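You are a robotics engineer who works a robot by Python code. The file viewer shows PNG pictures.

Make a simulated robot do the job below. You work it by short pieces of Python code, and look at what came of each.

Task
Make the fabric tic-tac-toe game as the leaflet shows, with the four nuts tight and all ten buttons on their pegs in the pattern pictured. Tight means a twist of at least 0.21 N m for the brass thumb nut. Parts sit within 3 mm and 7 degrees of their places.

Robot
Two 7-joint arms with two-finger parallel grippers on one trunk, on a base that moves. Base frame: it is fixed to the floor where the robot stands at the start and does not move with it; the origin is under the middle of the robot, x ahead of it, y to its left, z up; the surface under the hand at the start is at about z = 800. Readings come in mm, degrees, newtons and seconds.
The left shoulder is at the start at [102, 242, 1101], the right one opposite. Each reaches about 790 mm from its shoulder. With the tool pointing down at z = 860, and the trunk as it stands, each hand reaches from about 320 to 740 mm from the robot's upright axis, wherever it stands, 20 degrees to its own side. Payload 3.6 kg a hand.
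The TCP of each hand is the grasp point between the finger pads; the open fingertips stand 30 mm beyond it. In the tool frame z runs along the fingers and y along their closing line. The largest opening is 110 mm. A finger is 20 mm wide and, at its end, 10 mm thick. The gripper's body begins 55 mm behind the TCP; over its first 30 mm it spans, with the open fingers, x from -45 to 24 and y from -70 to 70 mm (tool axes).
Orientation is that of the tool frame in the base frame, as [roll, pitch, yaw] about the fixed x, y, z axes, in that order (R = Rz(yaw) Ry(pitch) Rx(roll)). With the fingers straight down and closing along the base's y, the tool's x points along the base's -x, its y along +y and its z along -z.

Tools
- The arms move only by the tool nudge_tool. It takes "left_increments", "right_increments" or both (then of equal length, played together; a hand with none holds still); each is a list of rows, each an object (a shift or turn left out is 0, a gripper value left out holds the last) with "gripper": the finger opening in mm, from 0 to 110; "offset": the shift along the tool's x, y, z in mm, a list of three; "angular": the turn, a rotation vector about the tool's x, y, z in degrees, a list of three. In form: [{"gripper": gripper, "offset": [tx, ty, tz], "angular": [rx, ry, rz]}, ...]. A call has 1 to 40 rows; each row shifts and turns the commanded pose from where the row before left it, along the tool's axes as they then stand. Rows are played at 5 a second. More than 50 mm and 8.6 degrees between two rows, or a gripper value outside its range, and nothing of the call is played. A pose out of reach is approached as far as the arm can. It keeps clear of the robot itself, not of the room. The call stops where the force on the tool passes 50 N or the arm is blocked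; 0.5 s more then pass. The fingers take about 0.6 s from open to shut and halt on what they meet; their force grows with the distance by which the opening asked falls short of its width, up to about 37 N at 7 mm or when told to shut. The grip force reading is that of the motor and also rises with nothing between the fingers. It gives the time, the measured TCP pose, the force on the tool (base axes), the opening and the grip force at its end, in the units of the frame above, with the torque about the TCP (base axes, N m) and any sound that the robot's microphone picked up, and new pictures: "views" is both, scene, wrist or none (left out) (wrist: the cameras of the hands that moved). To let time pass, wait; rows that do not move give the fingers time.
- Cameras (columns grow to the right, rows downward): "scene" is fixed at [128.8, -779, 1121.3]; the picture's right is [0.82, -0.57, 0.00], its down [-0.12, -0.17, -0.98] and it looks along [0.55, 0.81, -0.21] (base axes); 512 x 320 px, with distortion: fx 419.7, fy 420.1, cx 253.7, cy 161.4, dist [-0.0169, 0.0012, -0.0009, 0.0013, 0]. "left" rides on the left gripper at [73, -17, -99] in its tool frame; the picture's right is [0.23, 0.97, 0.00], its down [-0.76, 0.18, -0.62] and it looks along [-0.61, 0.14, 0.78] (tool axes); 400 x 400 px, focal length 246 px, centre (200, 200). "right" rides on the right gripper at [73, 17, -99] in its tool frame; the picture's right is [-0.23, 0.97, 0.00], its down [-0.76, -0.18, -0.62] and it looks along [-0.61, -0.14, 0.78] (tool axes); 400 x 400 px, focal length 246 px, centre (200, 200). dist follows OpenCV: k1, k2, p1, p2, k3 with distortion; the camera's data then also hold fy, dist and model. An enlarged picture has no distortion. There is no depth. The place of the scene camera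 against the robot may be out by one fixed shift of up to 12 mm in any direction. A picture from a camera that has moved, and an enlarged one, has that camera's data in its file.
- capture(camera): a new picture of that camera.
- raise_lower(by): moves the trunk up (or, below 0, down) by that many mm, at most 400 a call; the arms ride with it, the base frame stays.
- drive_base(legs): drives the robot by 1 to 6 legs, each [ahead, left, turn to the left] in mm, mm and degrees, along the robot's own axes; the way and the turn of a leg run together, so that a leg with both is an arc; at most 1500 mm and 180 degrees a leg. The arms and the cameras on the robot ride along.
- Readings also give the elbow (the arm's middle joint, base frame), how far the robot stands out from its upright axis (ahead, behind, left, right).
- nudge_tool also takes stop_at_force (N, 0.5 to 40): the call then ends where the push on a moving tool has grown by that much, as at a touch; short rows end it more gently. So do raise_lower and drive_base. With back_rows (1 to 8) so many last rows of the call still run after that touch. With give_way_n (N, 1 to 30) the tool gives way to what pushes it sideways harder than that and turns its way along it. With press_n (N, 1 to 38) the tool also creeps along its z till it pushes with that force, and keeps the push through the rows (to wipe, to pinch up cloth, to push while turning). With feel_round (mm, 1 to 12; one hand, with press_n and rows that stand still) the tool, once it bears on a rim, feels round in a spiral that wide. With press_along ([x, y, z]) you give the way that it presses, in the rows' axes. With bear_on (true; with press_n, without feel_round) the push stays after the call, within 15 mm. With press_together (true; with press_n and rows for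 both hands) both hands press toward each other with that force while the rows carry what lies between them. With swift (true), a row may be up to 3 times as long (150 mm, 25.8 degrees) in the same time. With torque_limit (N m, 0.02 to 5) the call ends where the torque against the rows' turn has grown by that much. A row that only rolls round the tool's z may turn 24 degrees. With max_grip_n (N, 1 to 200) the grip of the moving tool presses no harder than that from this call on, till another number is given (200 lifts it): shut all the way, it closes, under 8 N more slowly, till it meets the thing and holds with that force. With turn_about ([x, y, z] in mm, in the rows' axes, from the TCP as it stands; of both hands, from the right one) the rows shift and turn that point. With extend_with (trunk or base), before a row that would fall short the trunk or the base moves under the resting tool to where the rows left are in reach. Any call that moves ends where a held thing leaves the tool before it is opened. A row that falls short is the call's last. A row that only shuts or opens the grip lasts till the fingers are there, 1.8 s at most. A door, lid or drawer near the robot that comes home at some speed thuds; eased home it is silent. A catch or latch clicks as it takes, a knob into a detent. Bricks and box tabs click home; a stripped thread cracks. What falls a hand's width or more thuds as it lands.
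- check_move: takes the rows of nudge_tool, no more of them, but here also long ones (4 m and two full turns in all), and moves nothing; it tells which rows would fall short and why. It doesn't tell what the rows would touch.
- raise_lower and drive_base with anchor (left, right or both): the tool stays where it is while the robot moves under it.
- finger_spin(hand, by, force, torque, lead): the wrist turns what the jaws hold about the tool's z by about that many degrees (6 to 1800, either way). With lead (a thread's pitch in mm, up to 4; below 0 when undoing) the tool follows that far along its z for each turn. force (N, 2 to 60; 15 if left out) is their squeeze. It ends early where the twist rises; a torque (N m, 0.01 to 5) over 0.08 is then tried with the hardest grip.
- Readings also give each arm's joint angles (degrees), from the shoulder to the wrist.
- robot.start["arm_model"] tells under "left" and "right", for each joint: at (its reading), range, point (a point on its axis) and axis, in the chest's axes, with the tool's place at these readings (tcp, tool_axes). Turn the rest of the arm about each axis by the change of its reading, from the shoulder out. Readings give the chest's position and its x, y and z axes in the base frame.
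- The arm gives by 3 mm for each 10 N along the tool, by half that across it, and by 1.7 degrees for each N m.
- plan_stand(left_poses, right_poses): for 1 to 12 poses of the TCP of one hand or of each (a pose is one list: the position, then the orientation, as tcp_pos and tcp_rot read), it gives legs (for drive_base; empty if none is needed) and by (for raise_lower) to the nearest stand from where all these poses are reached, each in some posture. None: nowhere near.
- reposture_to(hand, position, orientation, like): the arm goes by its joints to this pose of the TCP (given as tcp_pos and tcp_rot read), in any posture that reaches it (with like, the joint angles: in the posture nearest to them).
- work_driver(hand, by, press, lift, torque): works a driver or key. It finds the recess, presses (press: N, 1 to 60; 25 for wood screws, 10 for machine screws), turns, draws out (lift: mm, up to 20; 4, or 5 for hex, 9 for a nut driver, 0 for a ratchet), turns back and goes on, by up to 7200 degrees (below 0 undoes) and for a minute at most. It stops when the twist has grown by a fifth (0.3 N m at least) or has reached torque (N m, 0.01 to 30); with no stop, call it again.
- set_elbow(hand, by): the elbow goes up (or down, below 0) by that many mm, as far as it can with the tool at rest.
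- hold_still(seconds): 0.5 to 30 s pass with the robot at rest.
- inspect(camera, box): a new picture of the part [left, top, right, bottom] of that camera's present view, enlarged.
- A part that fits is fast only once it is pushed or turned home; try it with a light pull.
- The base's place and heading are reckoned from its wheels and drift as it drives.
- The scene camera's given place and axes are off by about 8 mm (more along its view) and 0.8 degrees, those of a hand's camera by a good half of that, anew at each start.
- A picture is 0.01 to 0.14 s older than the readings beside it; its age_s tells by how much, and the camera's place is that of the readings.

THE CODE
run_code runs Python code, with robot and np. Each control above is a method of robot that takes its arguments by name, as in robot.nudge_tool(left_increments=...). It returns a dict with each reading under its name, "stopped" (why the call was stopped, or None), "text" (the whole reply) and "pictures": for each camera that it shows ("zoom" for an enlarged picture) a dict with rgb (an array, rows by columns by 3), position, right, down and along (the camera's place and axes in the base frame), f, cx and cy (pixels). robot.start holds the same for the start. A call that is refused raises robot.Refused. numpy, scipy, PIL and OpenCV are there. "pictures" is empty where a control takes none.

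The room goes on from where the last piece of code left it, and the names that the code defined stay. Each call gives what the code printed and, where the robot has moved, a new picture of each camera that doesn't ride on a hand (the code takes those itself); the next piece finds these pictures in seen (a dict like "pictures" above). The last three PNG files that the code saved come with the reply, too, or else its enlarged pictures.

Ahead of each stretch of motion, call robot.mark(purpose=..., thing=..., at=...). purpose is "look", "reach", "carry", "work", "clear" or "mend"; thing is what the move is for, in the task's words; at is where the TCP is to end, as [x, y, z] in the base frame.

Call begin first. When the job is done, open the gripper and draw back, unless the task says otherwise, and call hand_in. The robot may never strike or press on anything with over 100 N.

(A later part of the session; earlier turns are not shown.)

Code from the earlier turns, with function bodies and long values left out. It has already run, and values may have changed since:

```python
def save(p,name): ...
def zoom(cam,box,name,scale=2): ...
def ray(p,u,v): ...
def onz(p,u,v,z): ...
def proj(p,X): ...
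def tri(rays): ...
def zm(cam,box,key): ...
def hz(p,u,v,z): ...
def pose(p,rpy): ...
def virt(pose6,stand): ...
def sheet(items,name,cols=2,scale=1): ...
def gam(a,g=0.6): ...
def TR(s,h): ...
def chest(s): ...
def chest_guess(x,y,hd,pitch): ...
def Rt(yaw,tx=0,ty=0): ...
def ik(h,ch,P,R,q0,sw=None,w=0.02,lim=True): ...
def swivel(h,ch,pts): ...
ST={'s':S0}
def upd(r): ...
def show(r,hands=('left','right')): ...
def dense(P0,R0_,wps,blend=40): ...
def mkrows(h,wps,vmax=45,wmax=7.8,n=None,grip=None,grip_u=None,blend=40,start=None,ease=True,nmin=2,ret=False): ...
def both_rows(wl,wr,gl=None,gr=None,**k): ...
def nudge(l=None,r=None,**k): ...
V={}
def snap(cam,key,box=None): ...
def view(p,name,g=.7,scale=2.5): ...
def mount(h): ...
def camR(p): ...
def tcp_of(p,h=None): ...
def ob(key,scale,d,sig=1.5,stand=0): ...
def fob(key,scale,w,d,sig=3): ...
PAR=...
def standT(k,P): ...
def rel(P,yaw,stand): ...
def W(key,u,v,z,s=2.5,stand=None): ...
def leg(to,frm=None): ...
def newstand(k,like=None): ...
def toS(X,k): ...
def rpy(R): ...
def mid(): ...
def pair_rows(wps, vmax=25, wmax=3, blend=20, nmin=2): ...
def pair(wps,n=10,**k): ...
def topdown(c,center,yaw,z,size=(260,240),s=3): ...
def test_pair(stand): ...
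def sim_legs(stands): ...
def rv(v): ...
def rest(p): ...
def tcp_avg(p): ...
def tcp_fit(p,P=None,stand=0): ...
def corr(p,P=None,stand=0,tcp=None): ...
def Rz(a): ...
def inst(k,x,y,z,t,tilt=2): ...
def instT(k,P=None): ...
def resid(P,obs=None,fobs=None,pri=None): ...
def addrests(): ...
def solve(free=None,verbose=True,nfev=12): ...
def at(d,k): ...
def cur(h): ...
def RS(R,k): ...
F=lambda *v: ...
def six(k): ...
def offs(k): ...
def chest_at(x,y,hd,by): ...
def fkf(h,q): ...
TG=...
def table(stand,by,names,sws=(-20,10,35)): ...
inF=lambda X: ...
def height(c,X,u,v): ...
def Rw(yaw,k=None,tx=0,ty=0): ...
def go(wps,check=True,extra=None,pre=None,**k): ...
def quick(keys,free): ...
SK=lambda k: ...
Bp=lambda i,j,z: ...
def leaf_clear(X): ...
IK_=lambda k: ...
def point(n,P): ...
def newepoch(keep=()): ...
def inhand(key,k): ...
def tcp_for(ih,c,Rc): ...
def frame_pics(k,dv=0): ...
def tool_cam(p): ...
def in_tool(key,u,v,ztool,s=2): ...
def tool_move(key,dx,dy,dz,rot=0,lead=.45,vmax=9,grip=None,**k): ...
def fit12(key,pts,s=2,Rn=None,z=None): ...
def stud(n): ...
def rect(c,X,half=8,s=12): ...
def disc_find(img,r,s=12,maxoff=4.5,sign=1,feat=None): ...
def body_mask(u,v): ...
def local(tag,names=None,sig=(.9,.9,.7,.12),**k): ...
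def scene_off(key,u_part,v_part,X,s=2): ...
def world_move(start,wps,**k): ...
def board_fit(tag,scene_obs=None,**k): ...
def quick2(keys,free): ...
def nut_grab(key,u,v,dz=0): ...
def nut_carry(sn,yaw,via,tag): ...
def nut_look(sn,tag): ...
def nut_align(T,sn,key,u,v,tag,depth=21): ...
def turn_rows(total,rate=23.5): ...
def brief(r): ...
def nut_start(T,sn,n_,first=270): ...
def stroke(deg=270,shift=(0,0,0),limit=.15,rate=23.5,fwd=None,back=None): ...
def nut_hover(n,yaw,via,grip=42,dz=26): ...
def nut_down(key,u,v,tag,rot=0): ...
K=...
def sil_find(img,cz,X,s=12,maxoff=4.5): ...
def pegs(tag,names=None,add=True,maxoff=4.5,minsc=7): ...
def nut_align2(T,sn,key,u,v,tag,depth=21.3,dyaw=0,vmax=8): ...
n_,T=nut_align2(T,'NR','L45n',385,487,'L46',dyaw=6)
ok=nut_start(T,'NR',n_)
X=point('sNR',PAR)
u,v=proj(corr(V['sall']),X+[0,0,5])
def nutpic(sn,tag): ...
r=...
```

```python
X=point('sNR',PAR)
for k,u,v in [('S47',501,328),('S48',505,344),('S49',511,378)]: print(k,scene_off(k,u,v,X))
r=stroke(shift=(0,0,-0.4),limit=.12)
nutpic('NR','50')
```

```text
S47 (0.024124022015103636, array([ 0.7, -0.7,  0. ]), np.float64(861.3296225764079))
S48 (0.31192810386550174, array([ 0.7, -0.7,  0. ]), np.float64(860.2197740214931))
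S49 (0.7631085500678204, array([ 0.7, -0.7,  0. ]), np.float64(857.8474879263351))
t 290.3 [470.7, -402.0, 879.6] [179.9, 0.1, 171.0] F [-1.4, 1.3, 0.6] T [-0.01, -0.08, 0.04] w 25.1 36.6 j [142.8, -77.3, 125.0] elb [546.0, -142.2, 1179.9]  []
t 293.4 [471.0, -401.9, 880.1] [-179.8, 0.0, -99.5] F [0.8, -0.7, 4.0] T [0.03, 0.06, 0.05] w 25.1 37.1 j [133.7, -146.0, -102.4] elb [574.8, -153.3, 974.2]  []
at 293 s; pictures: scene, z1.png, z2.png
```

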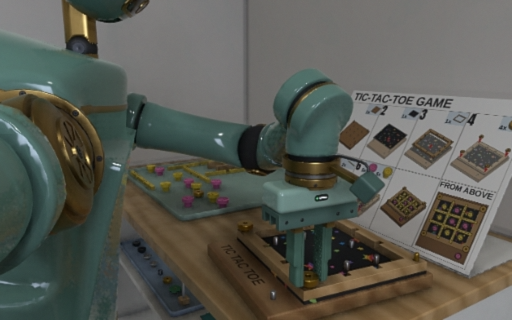

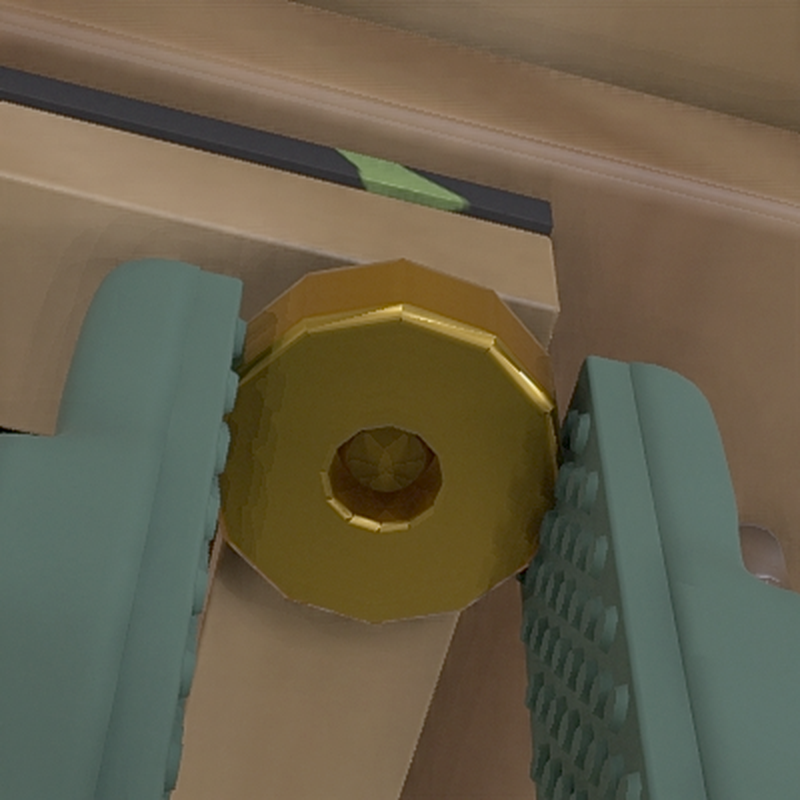

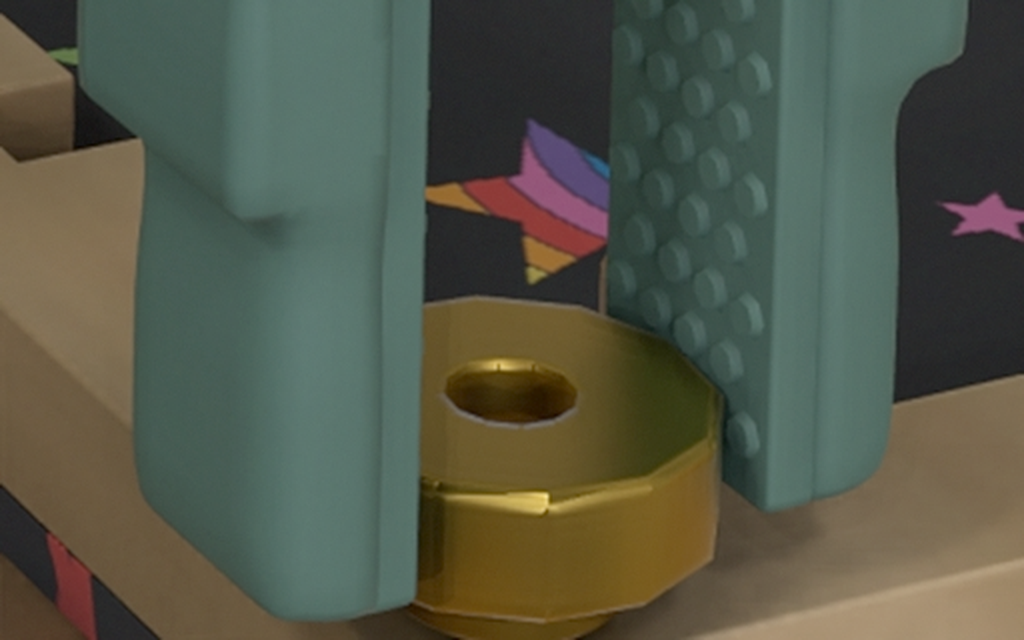

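```python
r=stroke(back=210,fwd=210,rate=7,limit=.26,shift=(0,0,-0.6))
nutpic('NR','51')
```

```text
t 297.0 [471.1, -401.8, 879.6] [179.7, 0.0, 110.8] F [-0.5, -0.1, 1.0] T [-0.04, 0.01, -0.01] w 26.5 36.9 j [137.5, -85.9, 71.8] elb [565.9, -143.6, 1150.0]  []
t 300.7 [471.8, -402.8, 878.7] [179.7, 0.0, 14.7] F [-0.5, 2.4, 2.6] T [0.03, 0.01, -0.12] w 26.5 37.0 j [130.5, -109.7, -9.5] elb [588.3, -139.2, 1066.0] stopped in row 15 (left hand): the torque grew by the amount asked; the commanded pose is now the measured one []
at 301 s; pictures: scene, z1.png, z2.png
```

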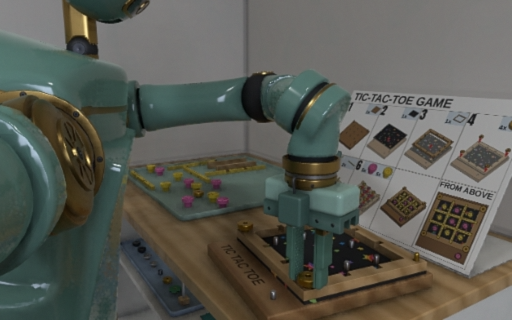

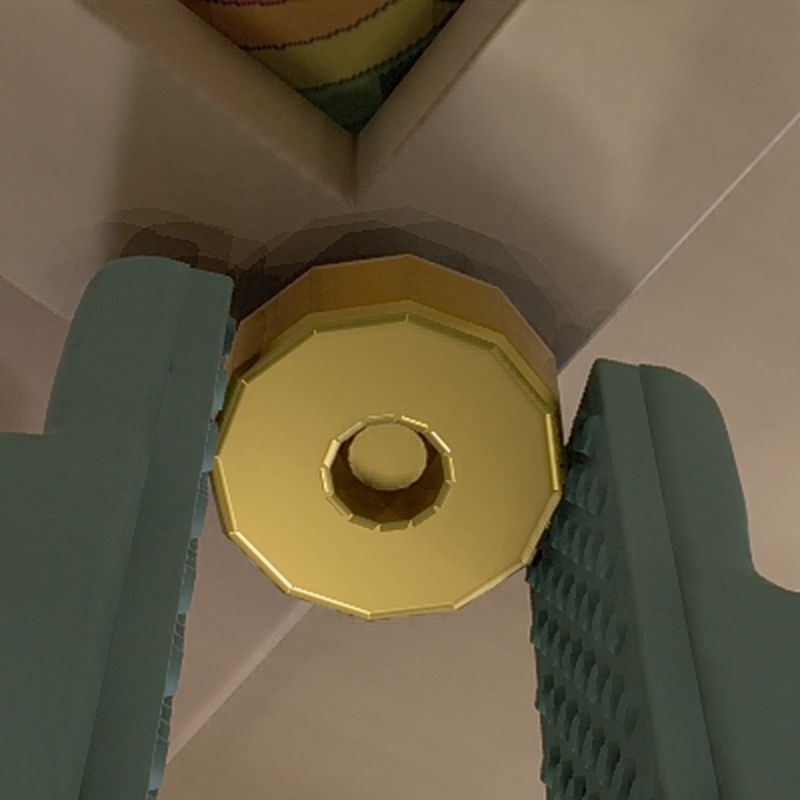

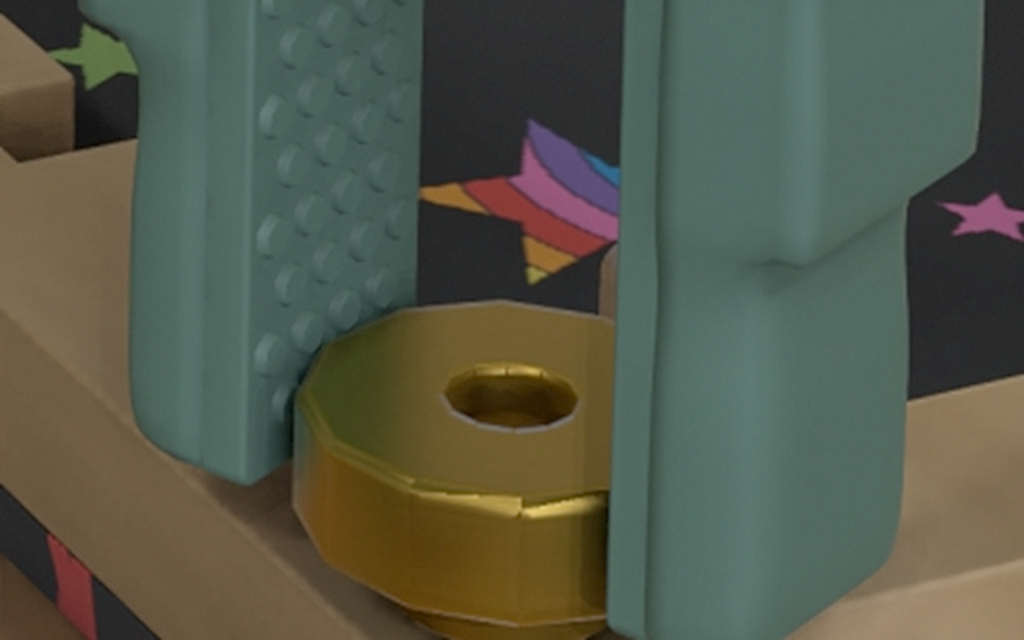

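```python
def ease_tight(target=.28,nmax=8):
    for i in range(nmax):
        T_=ST['s']['left_wrist_torque'][2]
        if T_>=target: break
        a=float(np.clip((target+.05-T_)*2.6,.5,1.6))
        r=nudge([{'angular':[0,0,a]},{'offset':[0,0,0]},{'offset':[0,0,0]}]);brief(r)
ease_tight()
nutpic('NR','52')
```

```text
t 301.3 [471.8, -402.8, 878.7] [179.8, 0.1, 14.6] F [-0.9, 0.3, 1.0] T [0.13, 0.07, 0.15] w 26.5 37.2 j [130.5, -109.7, -9.6] elb [591.9, -139.3, 1064.6]  []
t 302.0 [471.9, -402.9, 878.7] [179.9, 0.2, 14.1] F [-1.0, 0.1, 0.8] T [0.08, 0.05, 0.26] w 26.5 37.2 j [130.6, -109.9, -10.1] elb [591.9, -139.3, 1064.6]  []
t 302.7 [471.8, -402.8, 878.7] [179.8, -0.1, 13.5] F [-0.5, 0.9, 1.0] T [0.26, 0.06, 0.24] w 26.5 37.2 j [130.4, -110.0, -10.4] elb [591.9, -139.3, 1064.6]  []
t 303.4 [471.8, -402.9, 878.7] [179.9, 0.0, 12.9] F [-1.2, 1.5, 0.1] T [-0.16, -0.02, 0.26] w 26.5 37.9 j [130.5, -110.2, -11.0] elb [592.6, -138.2, 1061.8]  []
t 304.1 [471.8, -402.9, 878.7] [180.0, 0.1, 12.7] F [-1.8, 2.9, -0.5] T [-0.02, 0.08, 0.29] w 26.5 37.0 j [130.6, -110.2, -11.3] elb [592.6, -138.2, 1061.8]  []
at 304 s; pictures: scene, z1.png, z2.png
```

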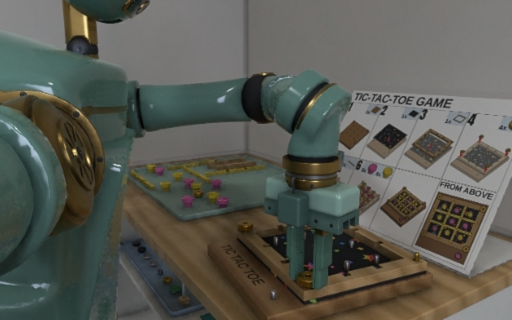

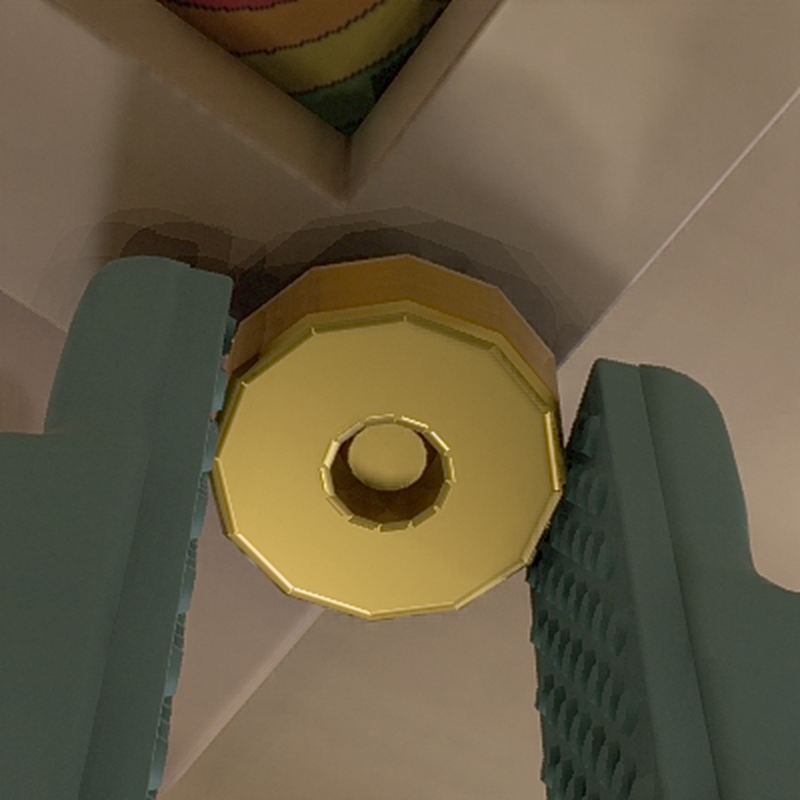

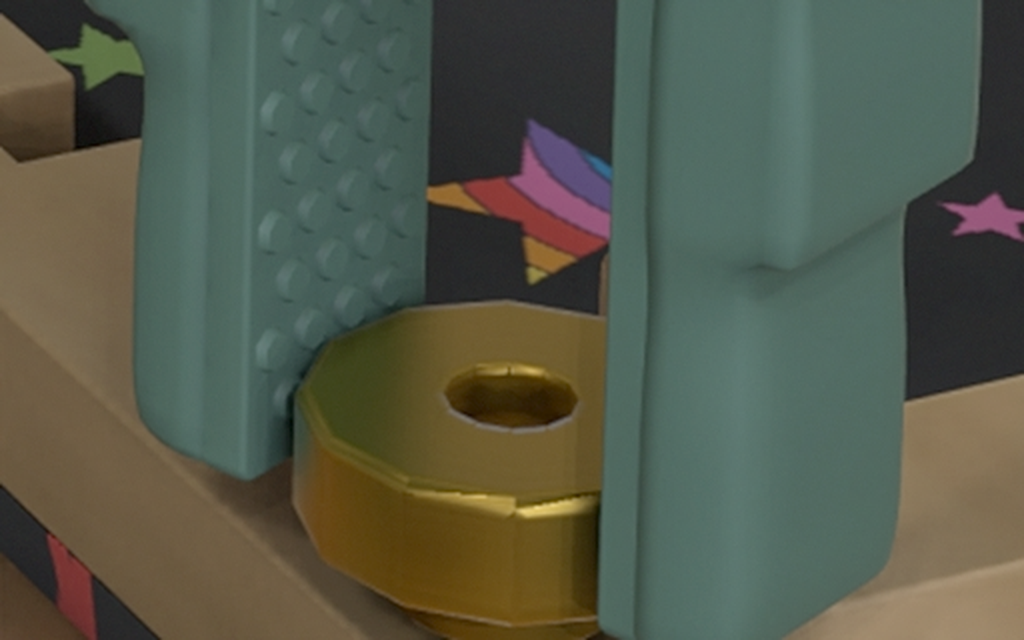

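```python
r=nudge([{'angular':[0,0,2.0]},{'offset':[0,0,0]},{'offset':[0,0,0]},{'offset':[0,0,0]}]);brief(r)
print(TG)
b=ST['s']['robot x, y, heading']
TG['N1a']=(toS(point('N1',PAR),K)+[0,0,20],80);TG['FRa']=(stud('FR')+[0,0,30],150);TG['FRb']=(stud('FR')+[0,0,30],170);TG['FRc']=(stud('FR')+[0,0,30],-110)
table(tuple(b),-70,['N1a','FRa','FRb','FRc'])
```

```text
t 305.0 [471.7, -402.8, 878.7] [179.9, -0.3, 10.6] F [-0.7, 1.7, -0.3] T [0.23, 0.11, 0.26] w 26.5 36.8 j [130.4, -110.7, -12.8] elb [591.8, -139.7, 1061.6]  []
{'frame': ([812, 207, 842], 176), 'frame put': (array([ 568.8, -206. ,  865. ]), 172), 'N4': ([898, 347, 842], -94), 'N3': ([752, 350, 842], -94), 'N1': ([590, 128, 842], -170), 'N2': ([668, 10, 842], 180), 'sFR': (array([ 650.6, -425.2,  885. ]), 130), 'sNR': (array([ 470.3, -400.3,  885. ]), 110), 'sNL': (array([ 498.4, -196.3,  885. ]), 110), 'sFL': (array([ 678.7, -221.1,  885. ]), 130), 'p10': ([433, -377, 875], 110), 'A': ([527, 349, 842], -94), 'A put': (array([ 601.3, -314.4,  865. ]), 82), 'B': ([802, 285, 842], 174), 'C': ([681, 317, 842], -94), 'D': ([731, 435, 842], 183), 'C put': (array([ 578.7, -280. ,  865. ]), 172), 'Y1': ([546, 226, 848], -150), 'P1': ([537, 78, 848], 180), 'Y5': ([591, 440, 848], -130)}
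(123.7, -144.8, -21.3) -70 shoulder [ 335.2   32.5 1029.7]
  N1a       d=269 | [158, 114, -128, 138, 139, -141, 6] e0 z938 | [80, 109, -67, 138, 122, -96, -19] e0 z1077 | [39, 124, -40, 138, 119, -66, -33] e0 z1184
  FRa       d=565 | [104, -11, -71, 52, 121, -130, 99] e0 z1017 | [117, -10, -96, 52, 136, -109, 88] e0 z1071 | [127, -13, -116, 52, 152, -95, 77] e0 z1114
  FRb       d=565 | [104, -11, -71, 52, 121, -130, 119] e0 z1017 | [117, -10, -96, 52, 136, -109, 108] e0 z1071 | [127, -13, -116, 52, 152, -95, 97] e0 z1114
  FRc       d=565 | [111, -23, -78, 21, 127, -123, 172] e43 z1046 | [123, -12, -110, 47, 150, -99, 172] e35 z1094 | [129, -14, -121, 51, 157, -92, 172] e10 z1120
at 305 s; pictures: scene
```

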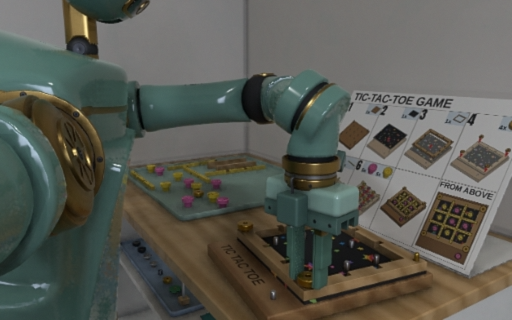

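```python
r=nudge([{'angular':[0,0,2.5]},{'angular':[0,0,2.5]},{'offset':[0,0,0]},{'offset':[0,0,0]},{'offset':[0,0,0]}]);brief(r)
print([l for l in r['text'].split('\n') if 'mean' in l or 'torque' in l])
nutpic('NR','53')
```

```text
t 306.1 [472.1, -402.8, 878.7] [180.0, -0.2, 5.7] F [1.3, 0.6, 1.5] T [-0.02, -0.02, 0.31] w 26.7 36.9 j [130.3, -112.1, -17.1] elb [591.5, -138.8, 1059.1]  []
['left_mean force: [1.07, -0.31, 1.66]', 'left_wrist_torque: [-0.02, -0.02, 0.31]', 'right_mean force: [-0.04, -0.49, -0.06]', 'right_wrist_torque: [0.03, 0.02, -0.03]']
at 306 s; pictures: scene, z1.png, z2.png
```

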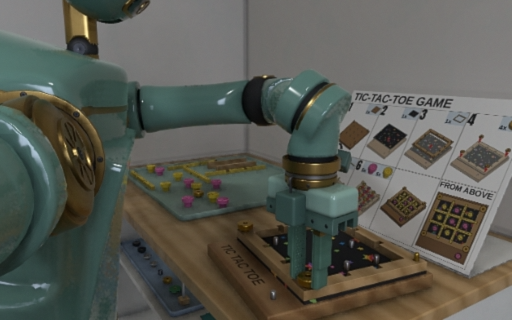

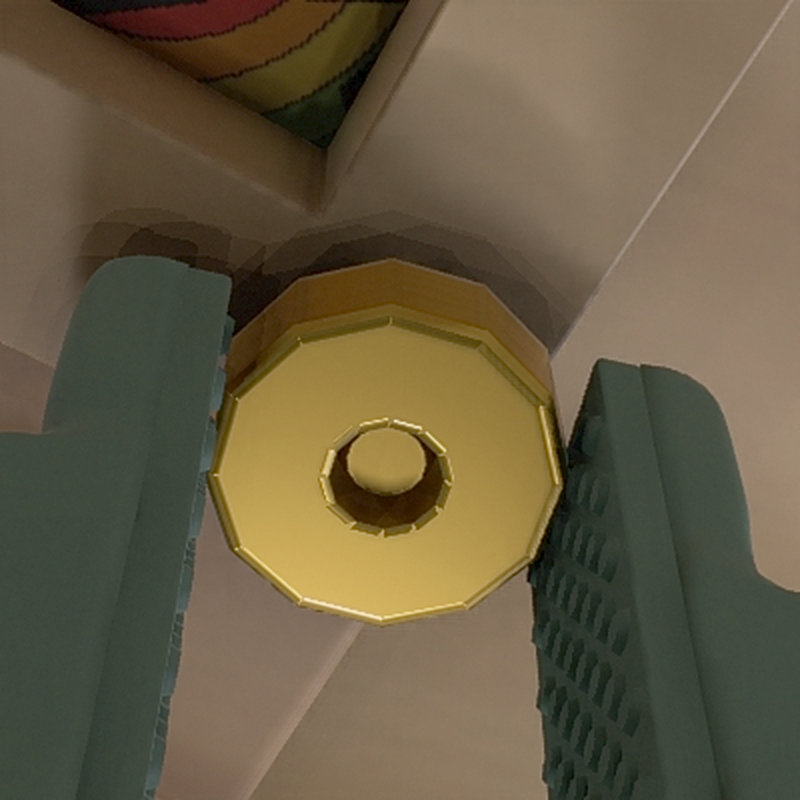

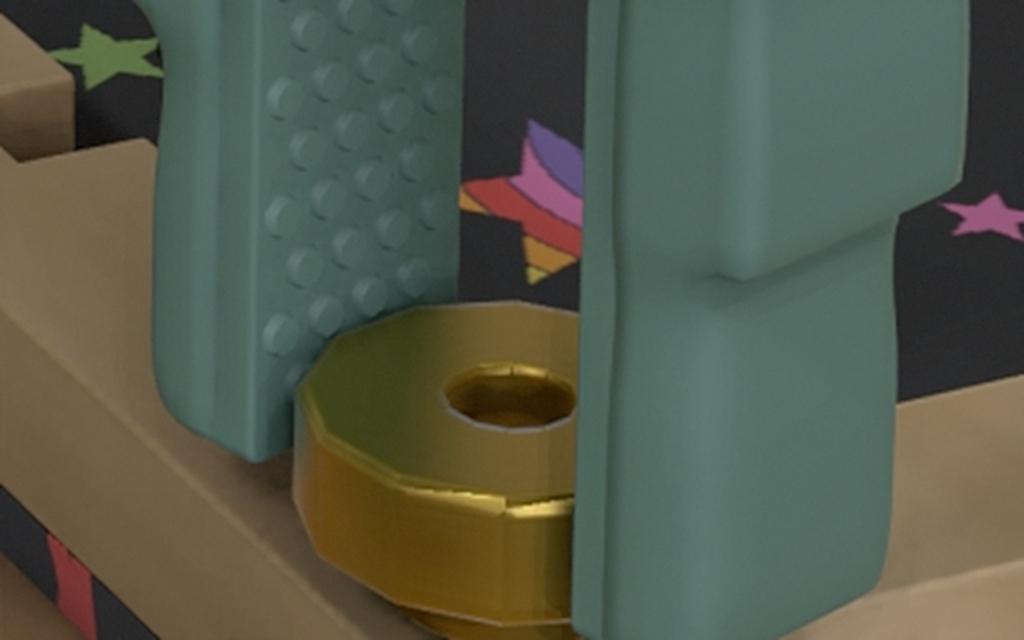

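```python
r=nut_hover('N1',80,[(np.array([570,-120,930.]),Rw(45))])
if r:
    view(snap('left','L54',[165,112,235,182]),'z1.png',.6,2);view(snap('left','L54f'),'z2.png',.7,2)
    print(proj(corr(V['L54'],stand=K),point('N1',PAR))*2)
```

```text
t 310.1 stopped None base [123.7, -144.8, -21.3] out [396.0, 304.0, 615.0, 615.0] chest [225.4, -185.8, 1041.2]
  left [591.3, 131.4, 865.5] [-179.7, 0.4, 80.1] F [0.8, -0.1, 0.5] T [-0.02, 0.02, 0.01] w 41.6 0.0 
     q [123.5, 105.9, -98.2, 135.9, 133.7, -120.7, -6.7] elb [392.2, 340.3, 1015.6]
  ["left joints allow a turn about the tool's z of: [190.0, -190.0]"]
[289.5 391.4]
at 310 s; pictures: scene, z1.png, z2.png
```

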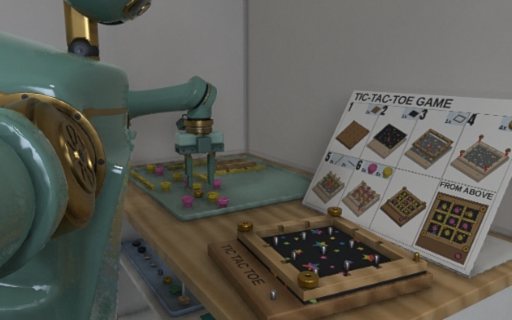

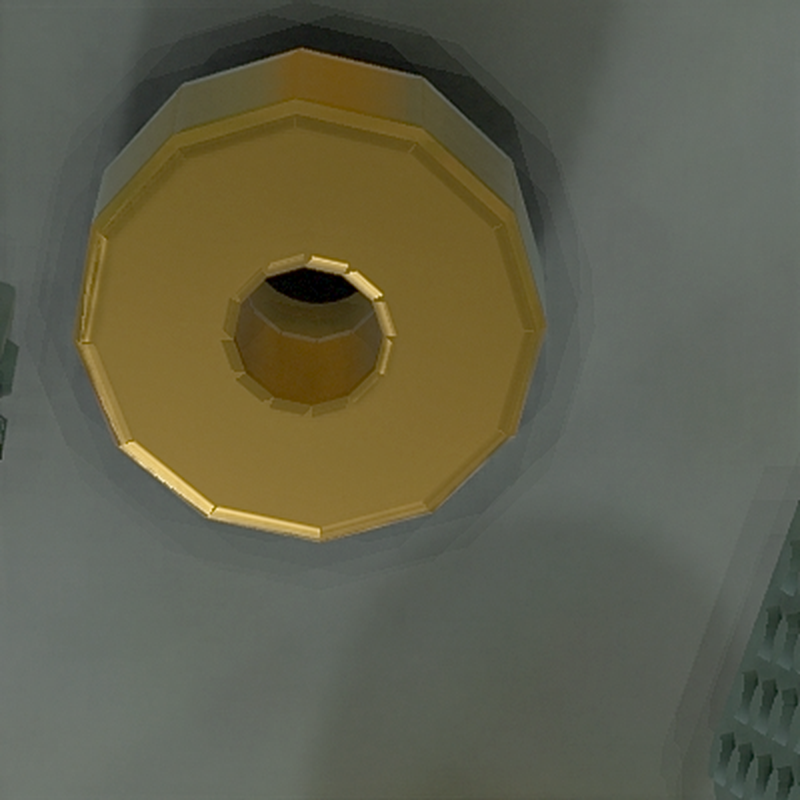

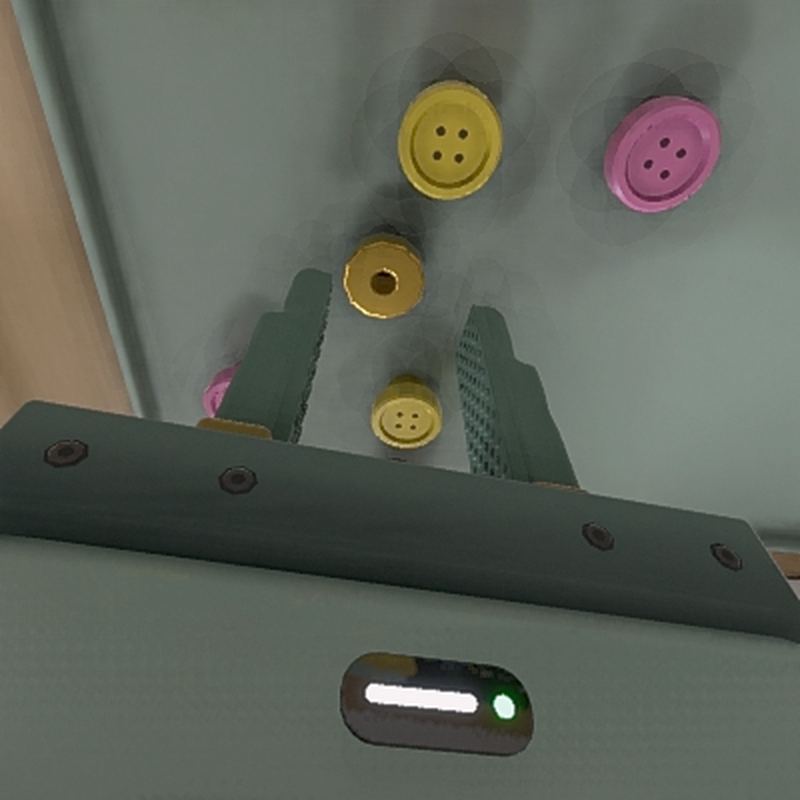

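```python
r=nut_down('L54',310,334,'L55')
```

```text
in tool [ 3.9 -5.5 44.2]
t 311.6 stopped None base [123.7, -144.8, -21.3] out [389.0, 304.0, 614.0, 615.0] chest [225.4, -185.8, 1041.2]
  left [585.5, 136.0, 840.9] [-179.8, 0.3, 80.0] F [0.2, 0.5, 0.5] T [0.04, 0.0, 0.03] w 36.6 0.0 
     q [122.7, 107.9, -102.5, 136.8, 127.0, -115.7, -10.7] elb [382.0, 339.2, 1011.2]
  ["left joints allow a turn about the tool's z of: [190.0, -190.0]"]
at 312 s; pictures: scene, z1.png
```

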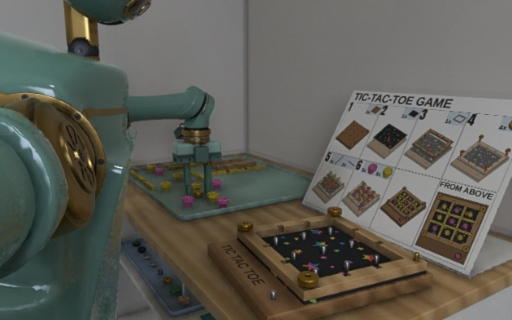

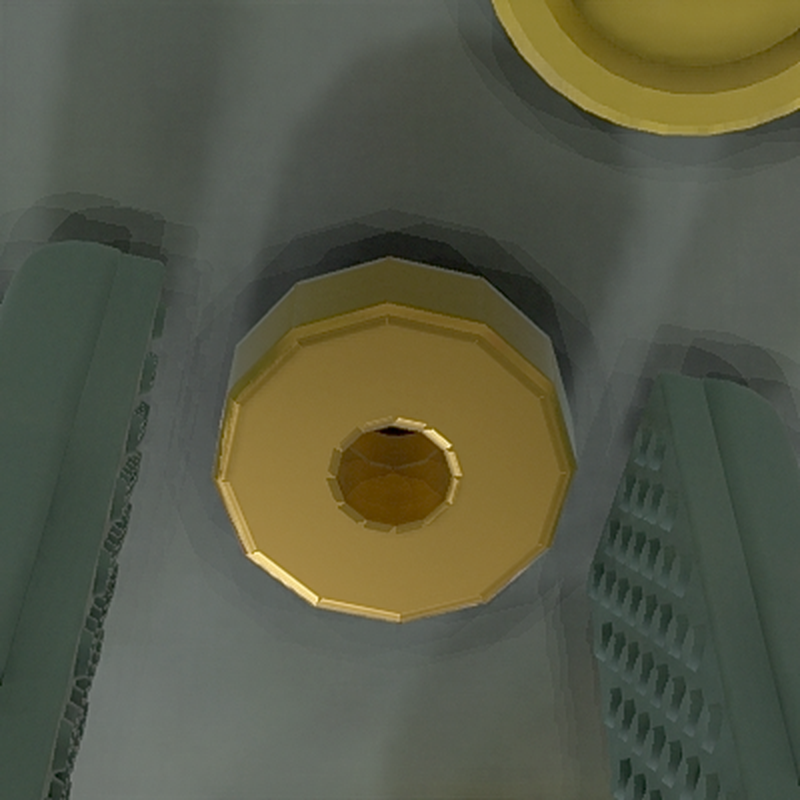

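```python
r=nut_grab('L55',395,474)
T=nut_carry('FR',178,[(np.array([600,-140,935.]),Rw(125))],'L56')
```

```text
in tool [ 1.4  0.3 20.8]
t 312.5 stopped None base [123.7, -144.8, -21.3] out [389.0, 304.0, 613.0, 616.0] chest [227.2, -185.9, 1039.2]
  left [584.8, 136.8, 841.5] [-179.7, 0.4, 80.1] F [-0.8, -0.3, 1.0] T [-0.05, -0.01, 0.0] w 25.6 36.7 
     q [124.4, 108.2, -103.7, 136.7, 127.5, -116.7, -10.4] elb [384.5, 339.9, 1006.7]
  ["left joints allow a turn about the tool's z of: [190.0, -190.0]"]
t 316.4 stopped None base [123.7, -144.8, -21.3] out [649.0, 304.0, 304.0, 616.0] chest [225.7, -185.8, 1041.8]
  left [646.2, -435.6, 895.0] [179.9, 0.2, 178.6] F [-0.4, 1.3, 0.3] T [-0.02, -0.01, -0.01] w 25.0 36.8 
     q [120.4, -10.5, -102.8, 51.4, 141.5, -104.2, 112.6] elb [577.5, -150.8, 1096.3]
  ["left joints allow a turn about the tool's z of: [310.0, -70.0]"]
pMR [ 0.2 -2.4]; pFM [-0.4 -2.1]; pFR [ 0.  -1.8]; 
 corr [-0.48, 1.54, 0.57, 0.03, 0.03, -0.32] res [0.6, 0.0, -0.0, 0.2, -0.7, -0.1]
[ 644.5 -438.6  894.9] stud in tool [-3.1 -0.8 39.6] [179.92, 0.21, 177.65]
at 316 s; pictures: scene, pegs.png, z1.png, z2.png
```

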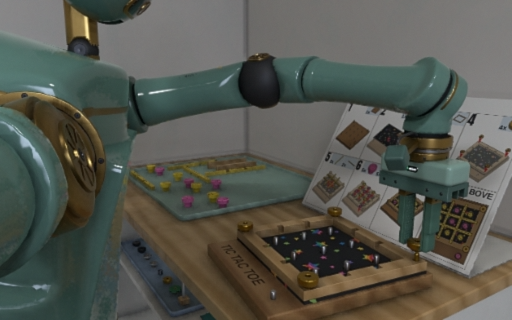

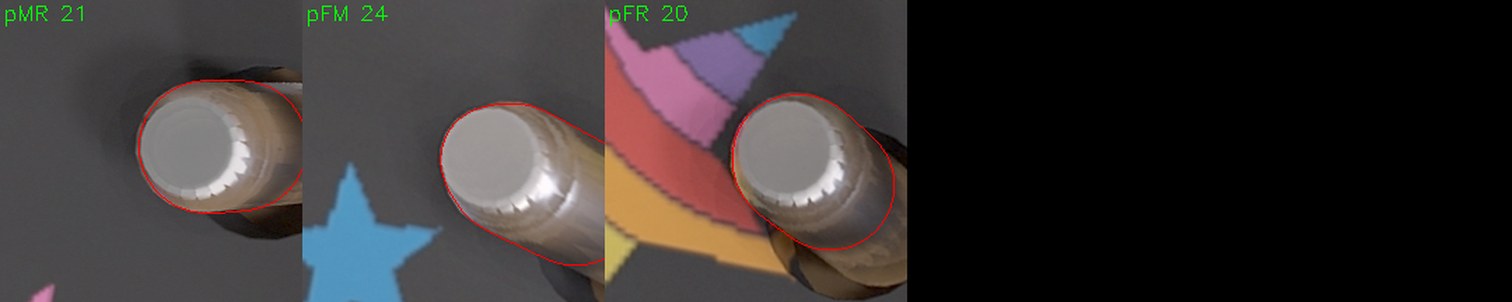

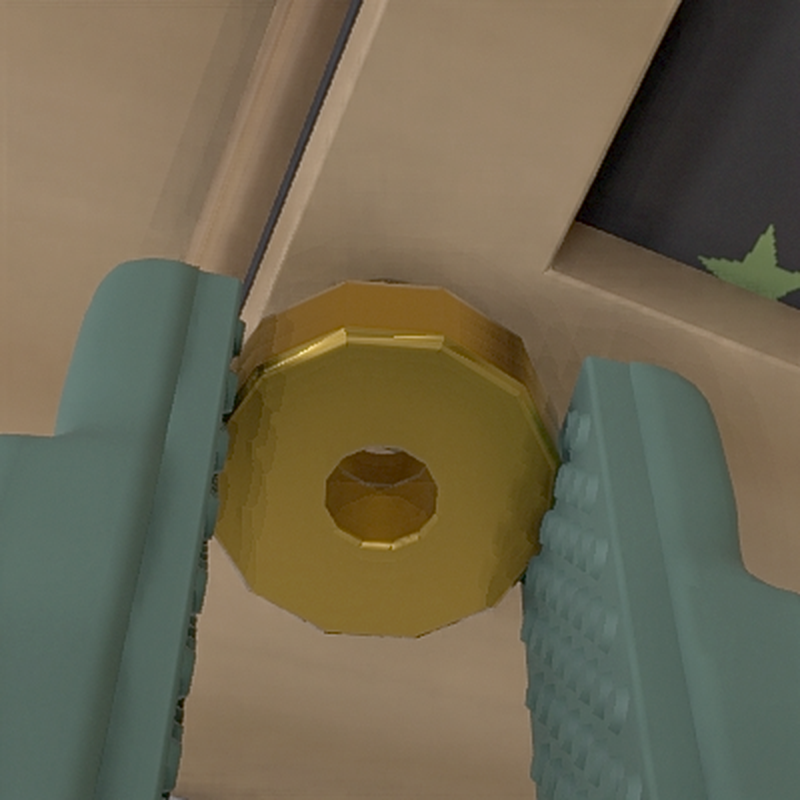

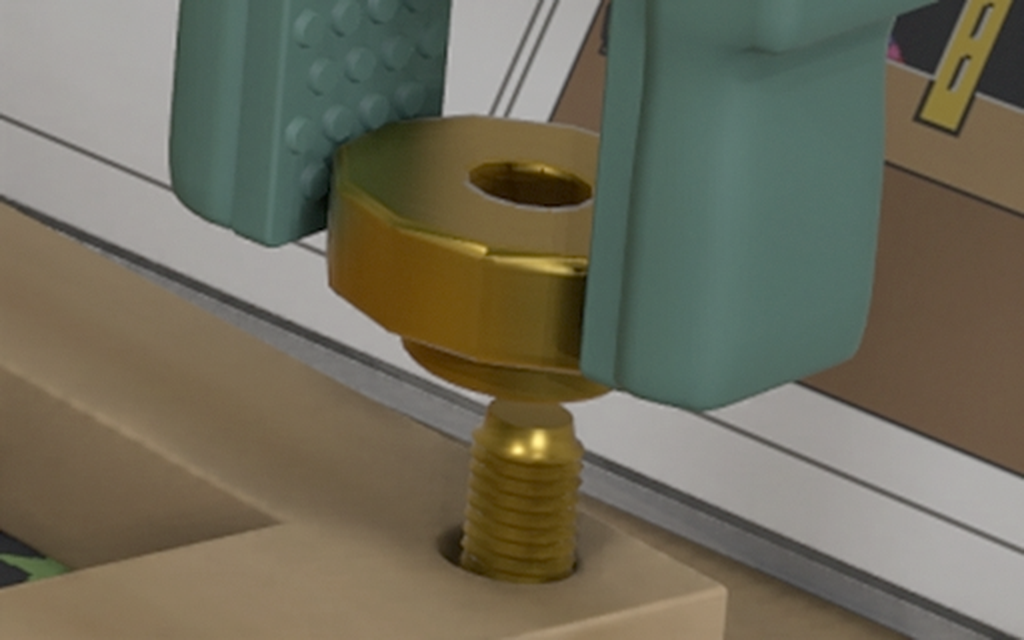

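```python
n_,T=nut_align(T,'FR','L56',381,497,'L57')
```

```text
nut in tool [-0.9 -0.3 21. ] move [-2.3 -0.5  3.1]
t 317.3 stopped None base [123.7, -144.8, -21.3] out [652.0, 304.0, 304.0, 616.0] chest [225.6, -185.9, 1041.8]
  left [651.5, -437.5, 891.6] [179.8, 0.3, 178.6] F [0.9, -0.1, -1.1] T [0.02, 0.01, 0.02] w 25.0 36.7 
     q [119.7, -11.3, -102.9, 49.6, 141.2, -104.3, 111.6] elb [573.2, -158.8, 1093.3]
  ["left joints allow a turn about the tool's z of: [310.0, -70.0]"]
pMR [ 0.7 -1.7]; pFM [ 0.3 -1.3]; pFR [ 0.6 -1.2]; 
 corr [-0.98, 1.01, 0.28, 0.01, 0.03, -0.31] res [0.6, 0.0, -0.2, -0.0, -0.5, 0.0]
[ 647.7 -440.6  891.6] stud in tool [ 0.3  1.  36.4] [179.85, 0.31, 177.65]
at 317 s; pictures: scene, pegs.png, z1.png, z2.png
```

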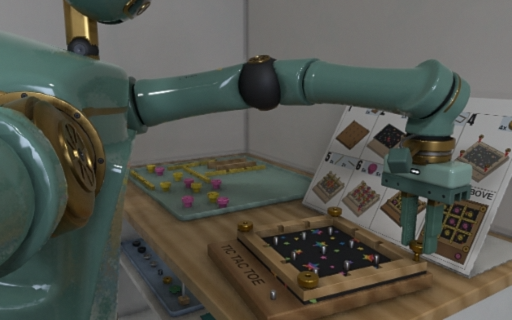

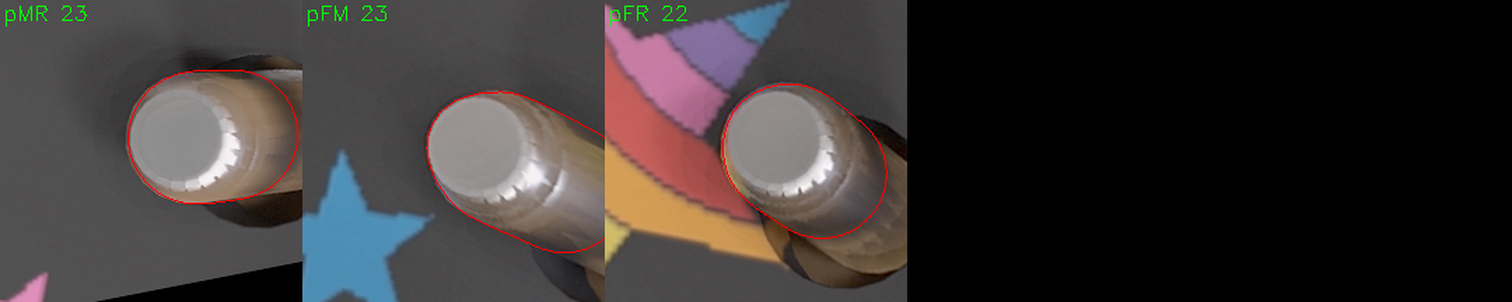

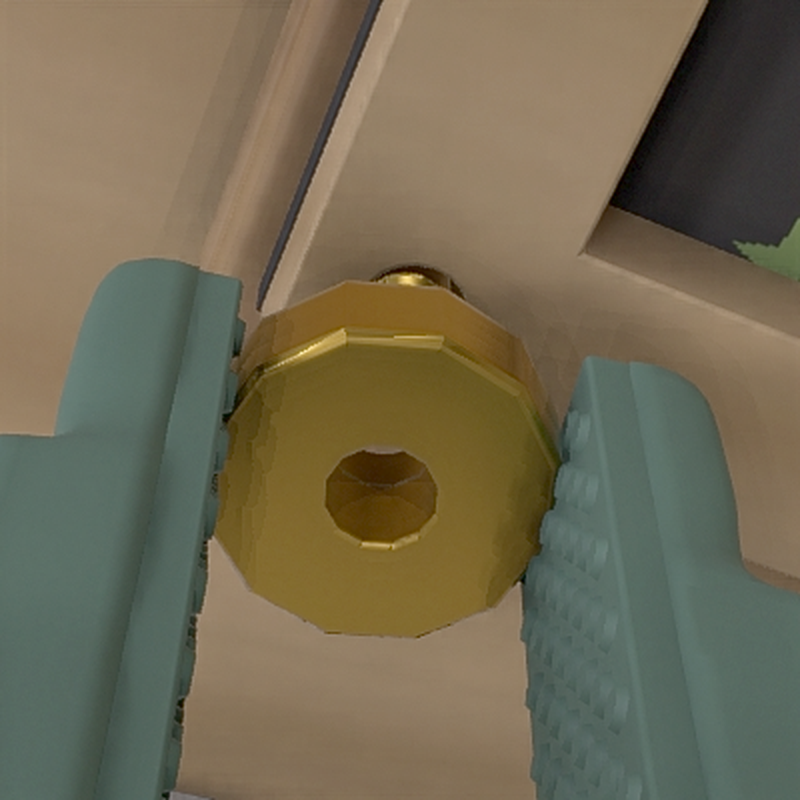

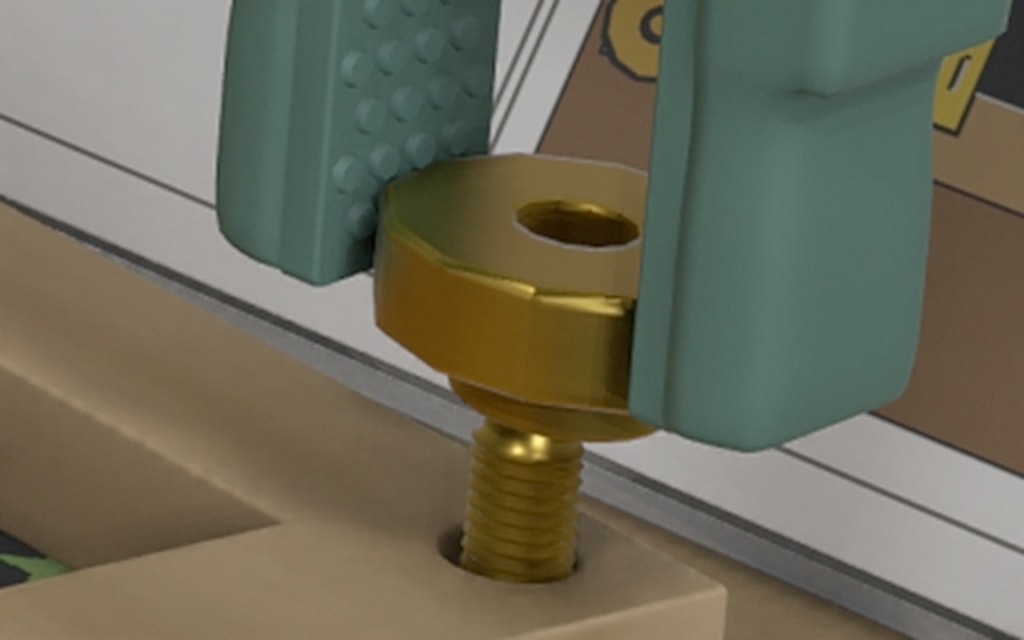

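```python
r=nudge([{'offset':[1.25,1.5,0]}]);brief(r)
T=nut_look('FR','L58')
```

```text
t 317.8 [650.7, -435.5, 892.3] [180.0, 0.4, 178.6] F [0.2, 0.1, -1.0] T [0.0, 0.01, 0.03] w 25.0 37.1 j [141.0, -104.0, 112.0] elb [574.7, -153.4, 1092.4]  []
pMR [ 0.4 -1.5]; pFM [-0.1 -1.3]; pFR [ 0.3 -1. ]; 
 corr [-0.6, 0.8, 0.41, 0.02, 0.02, -0.26] res [0.4, -0.0, -0.0, 0.3, -0.4, -0.2]
[ 647.2 -439.   891.9] stud in tool [-0.3 -0.6 36.7] [179.99, 0.34, 177.72]
at 318 s; pictures: scene, pegs.png, z1.png, z2.png
```

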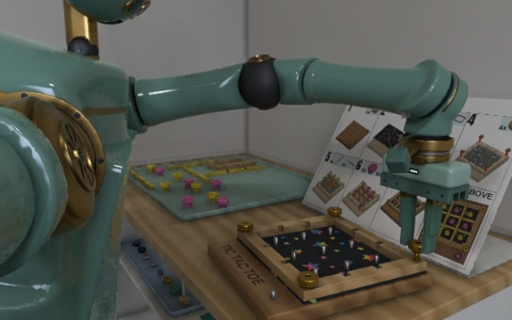

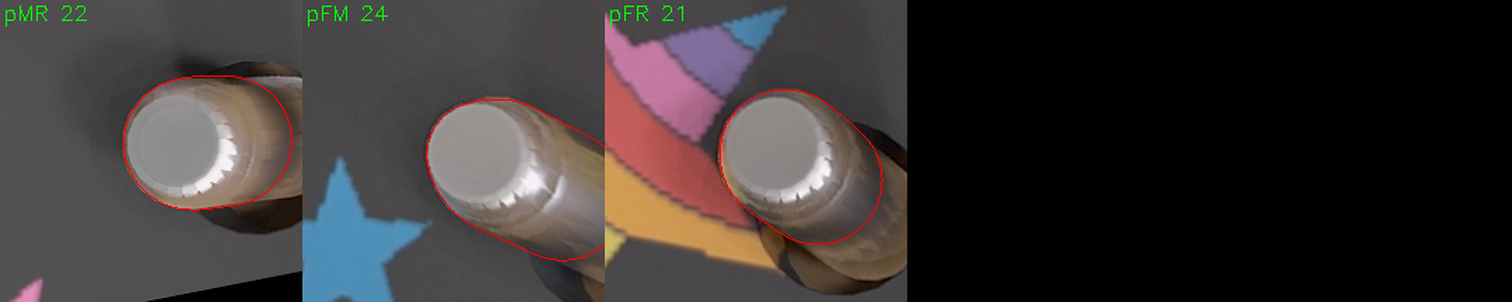

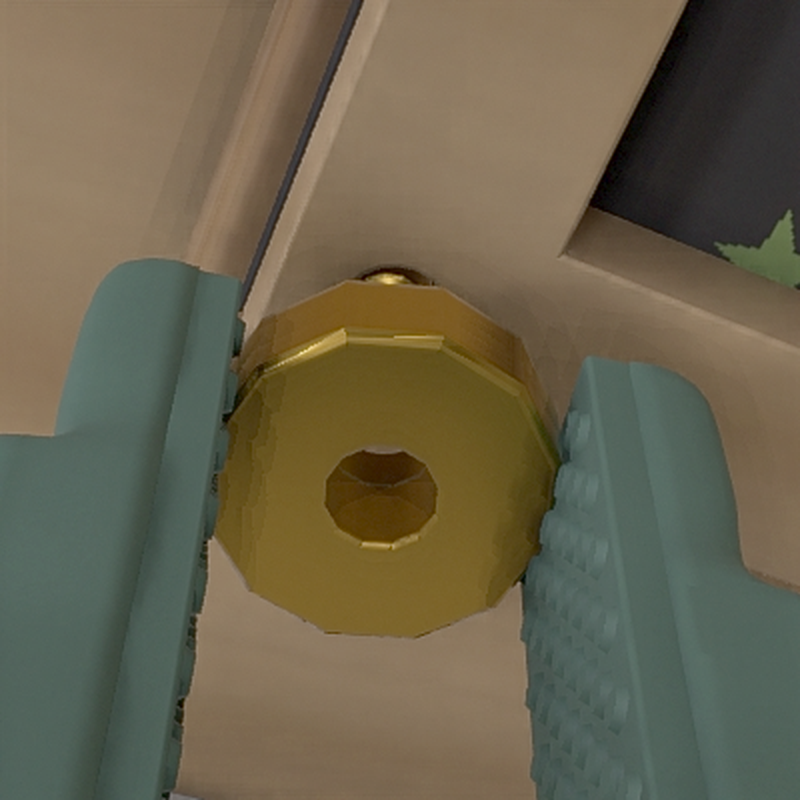

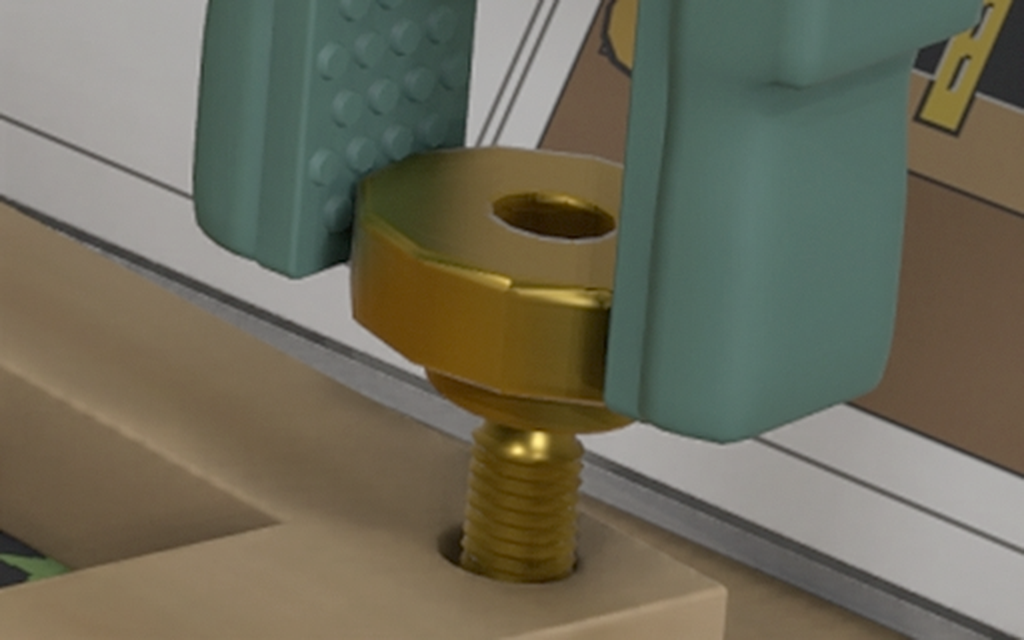

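```python
T=(T[0]+T[1]@[0,-0.3,0],T[1])
ok=nut_start(T,'FR',n_);print(ok)
nutpic('FR','59')
```

```text
t 319.0 [649.7, -435.2, 883.5] [180.0, 0.4, 178.6] F [0.8, -1.7, 3.6] T [-0.02, -0.02, -0.02] w 25.0 36.4 j [139.9, -103.0, 111.9] elb [573.7, -159.4, 1087.9]  []
nut top above stud tip 6.927917345798505
t 322.1 [651.5, -437.7, 883.0] [-179.9, -0.4, -91.4] F [3.7, -4.5, 3.4] T [-0.13, -0.11, 0.02] w 25.0 37.1 j [109.7, -140.9, -139.9] elb [566.0, -174.8, 994.3]  []
True
at 322 s; pictures: scene, z1.png, z2.png
```

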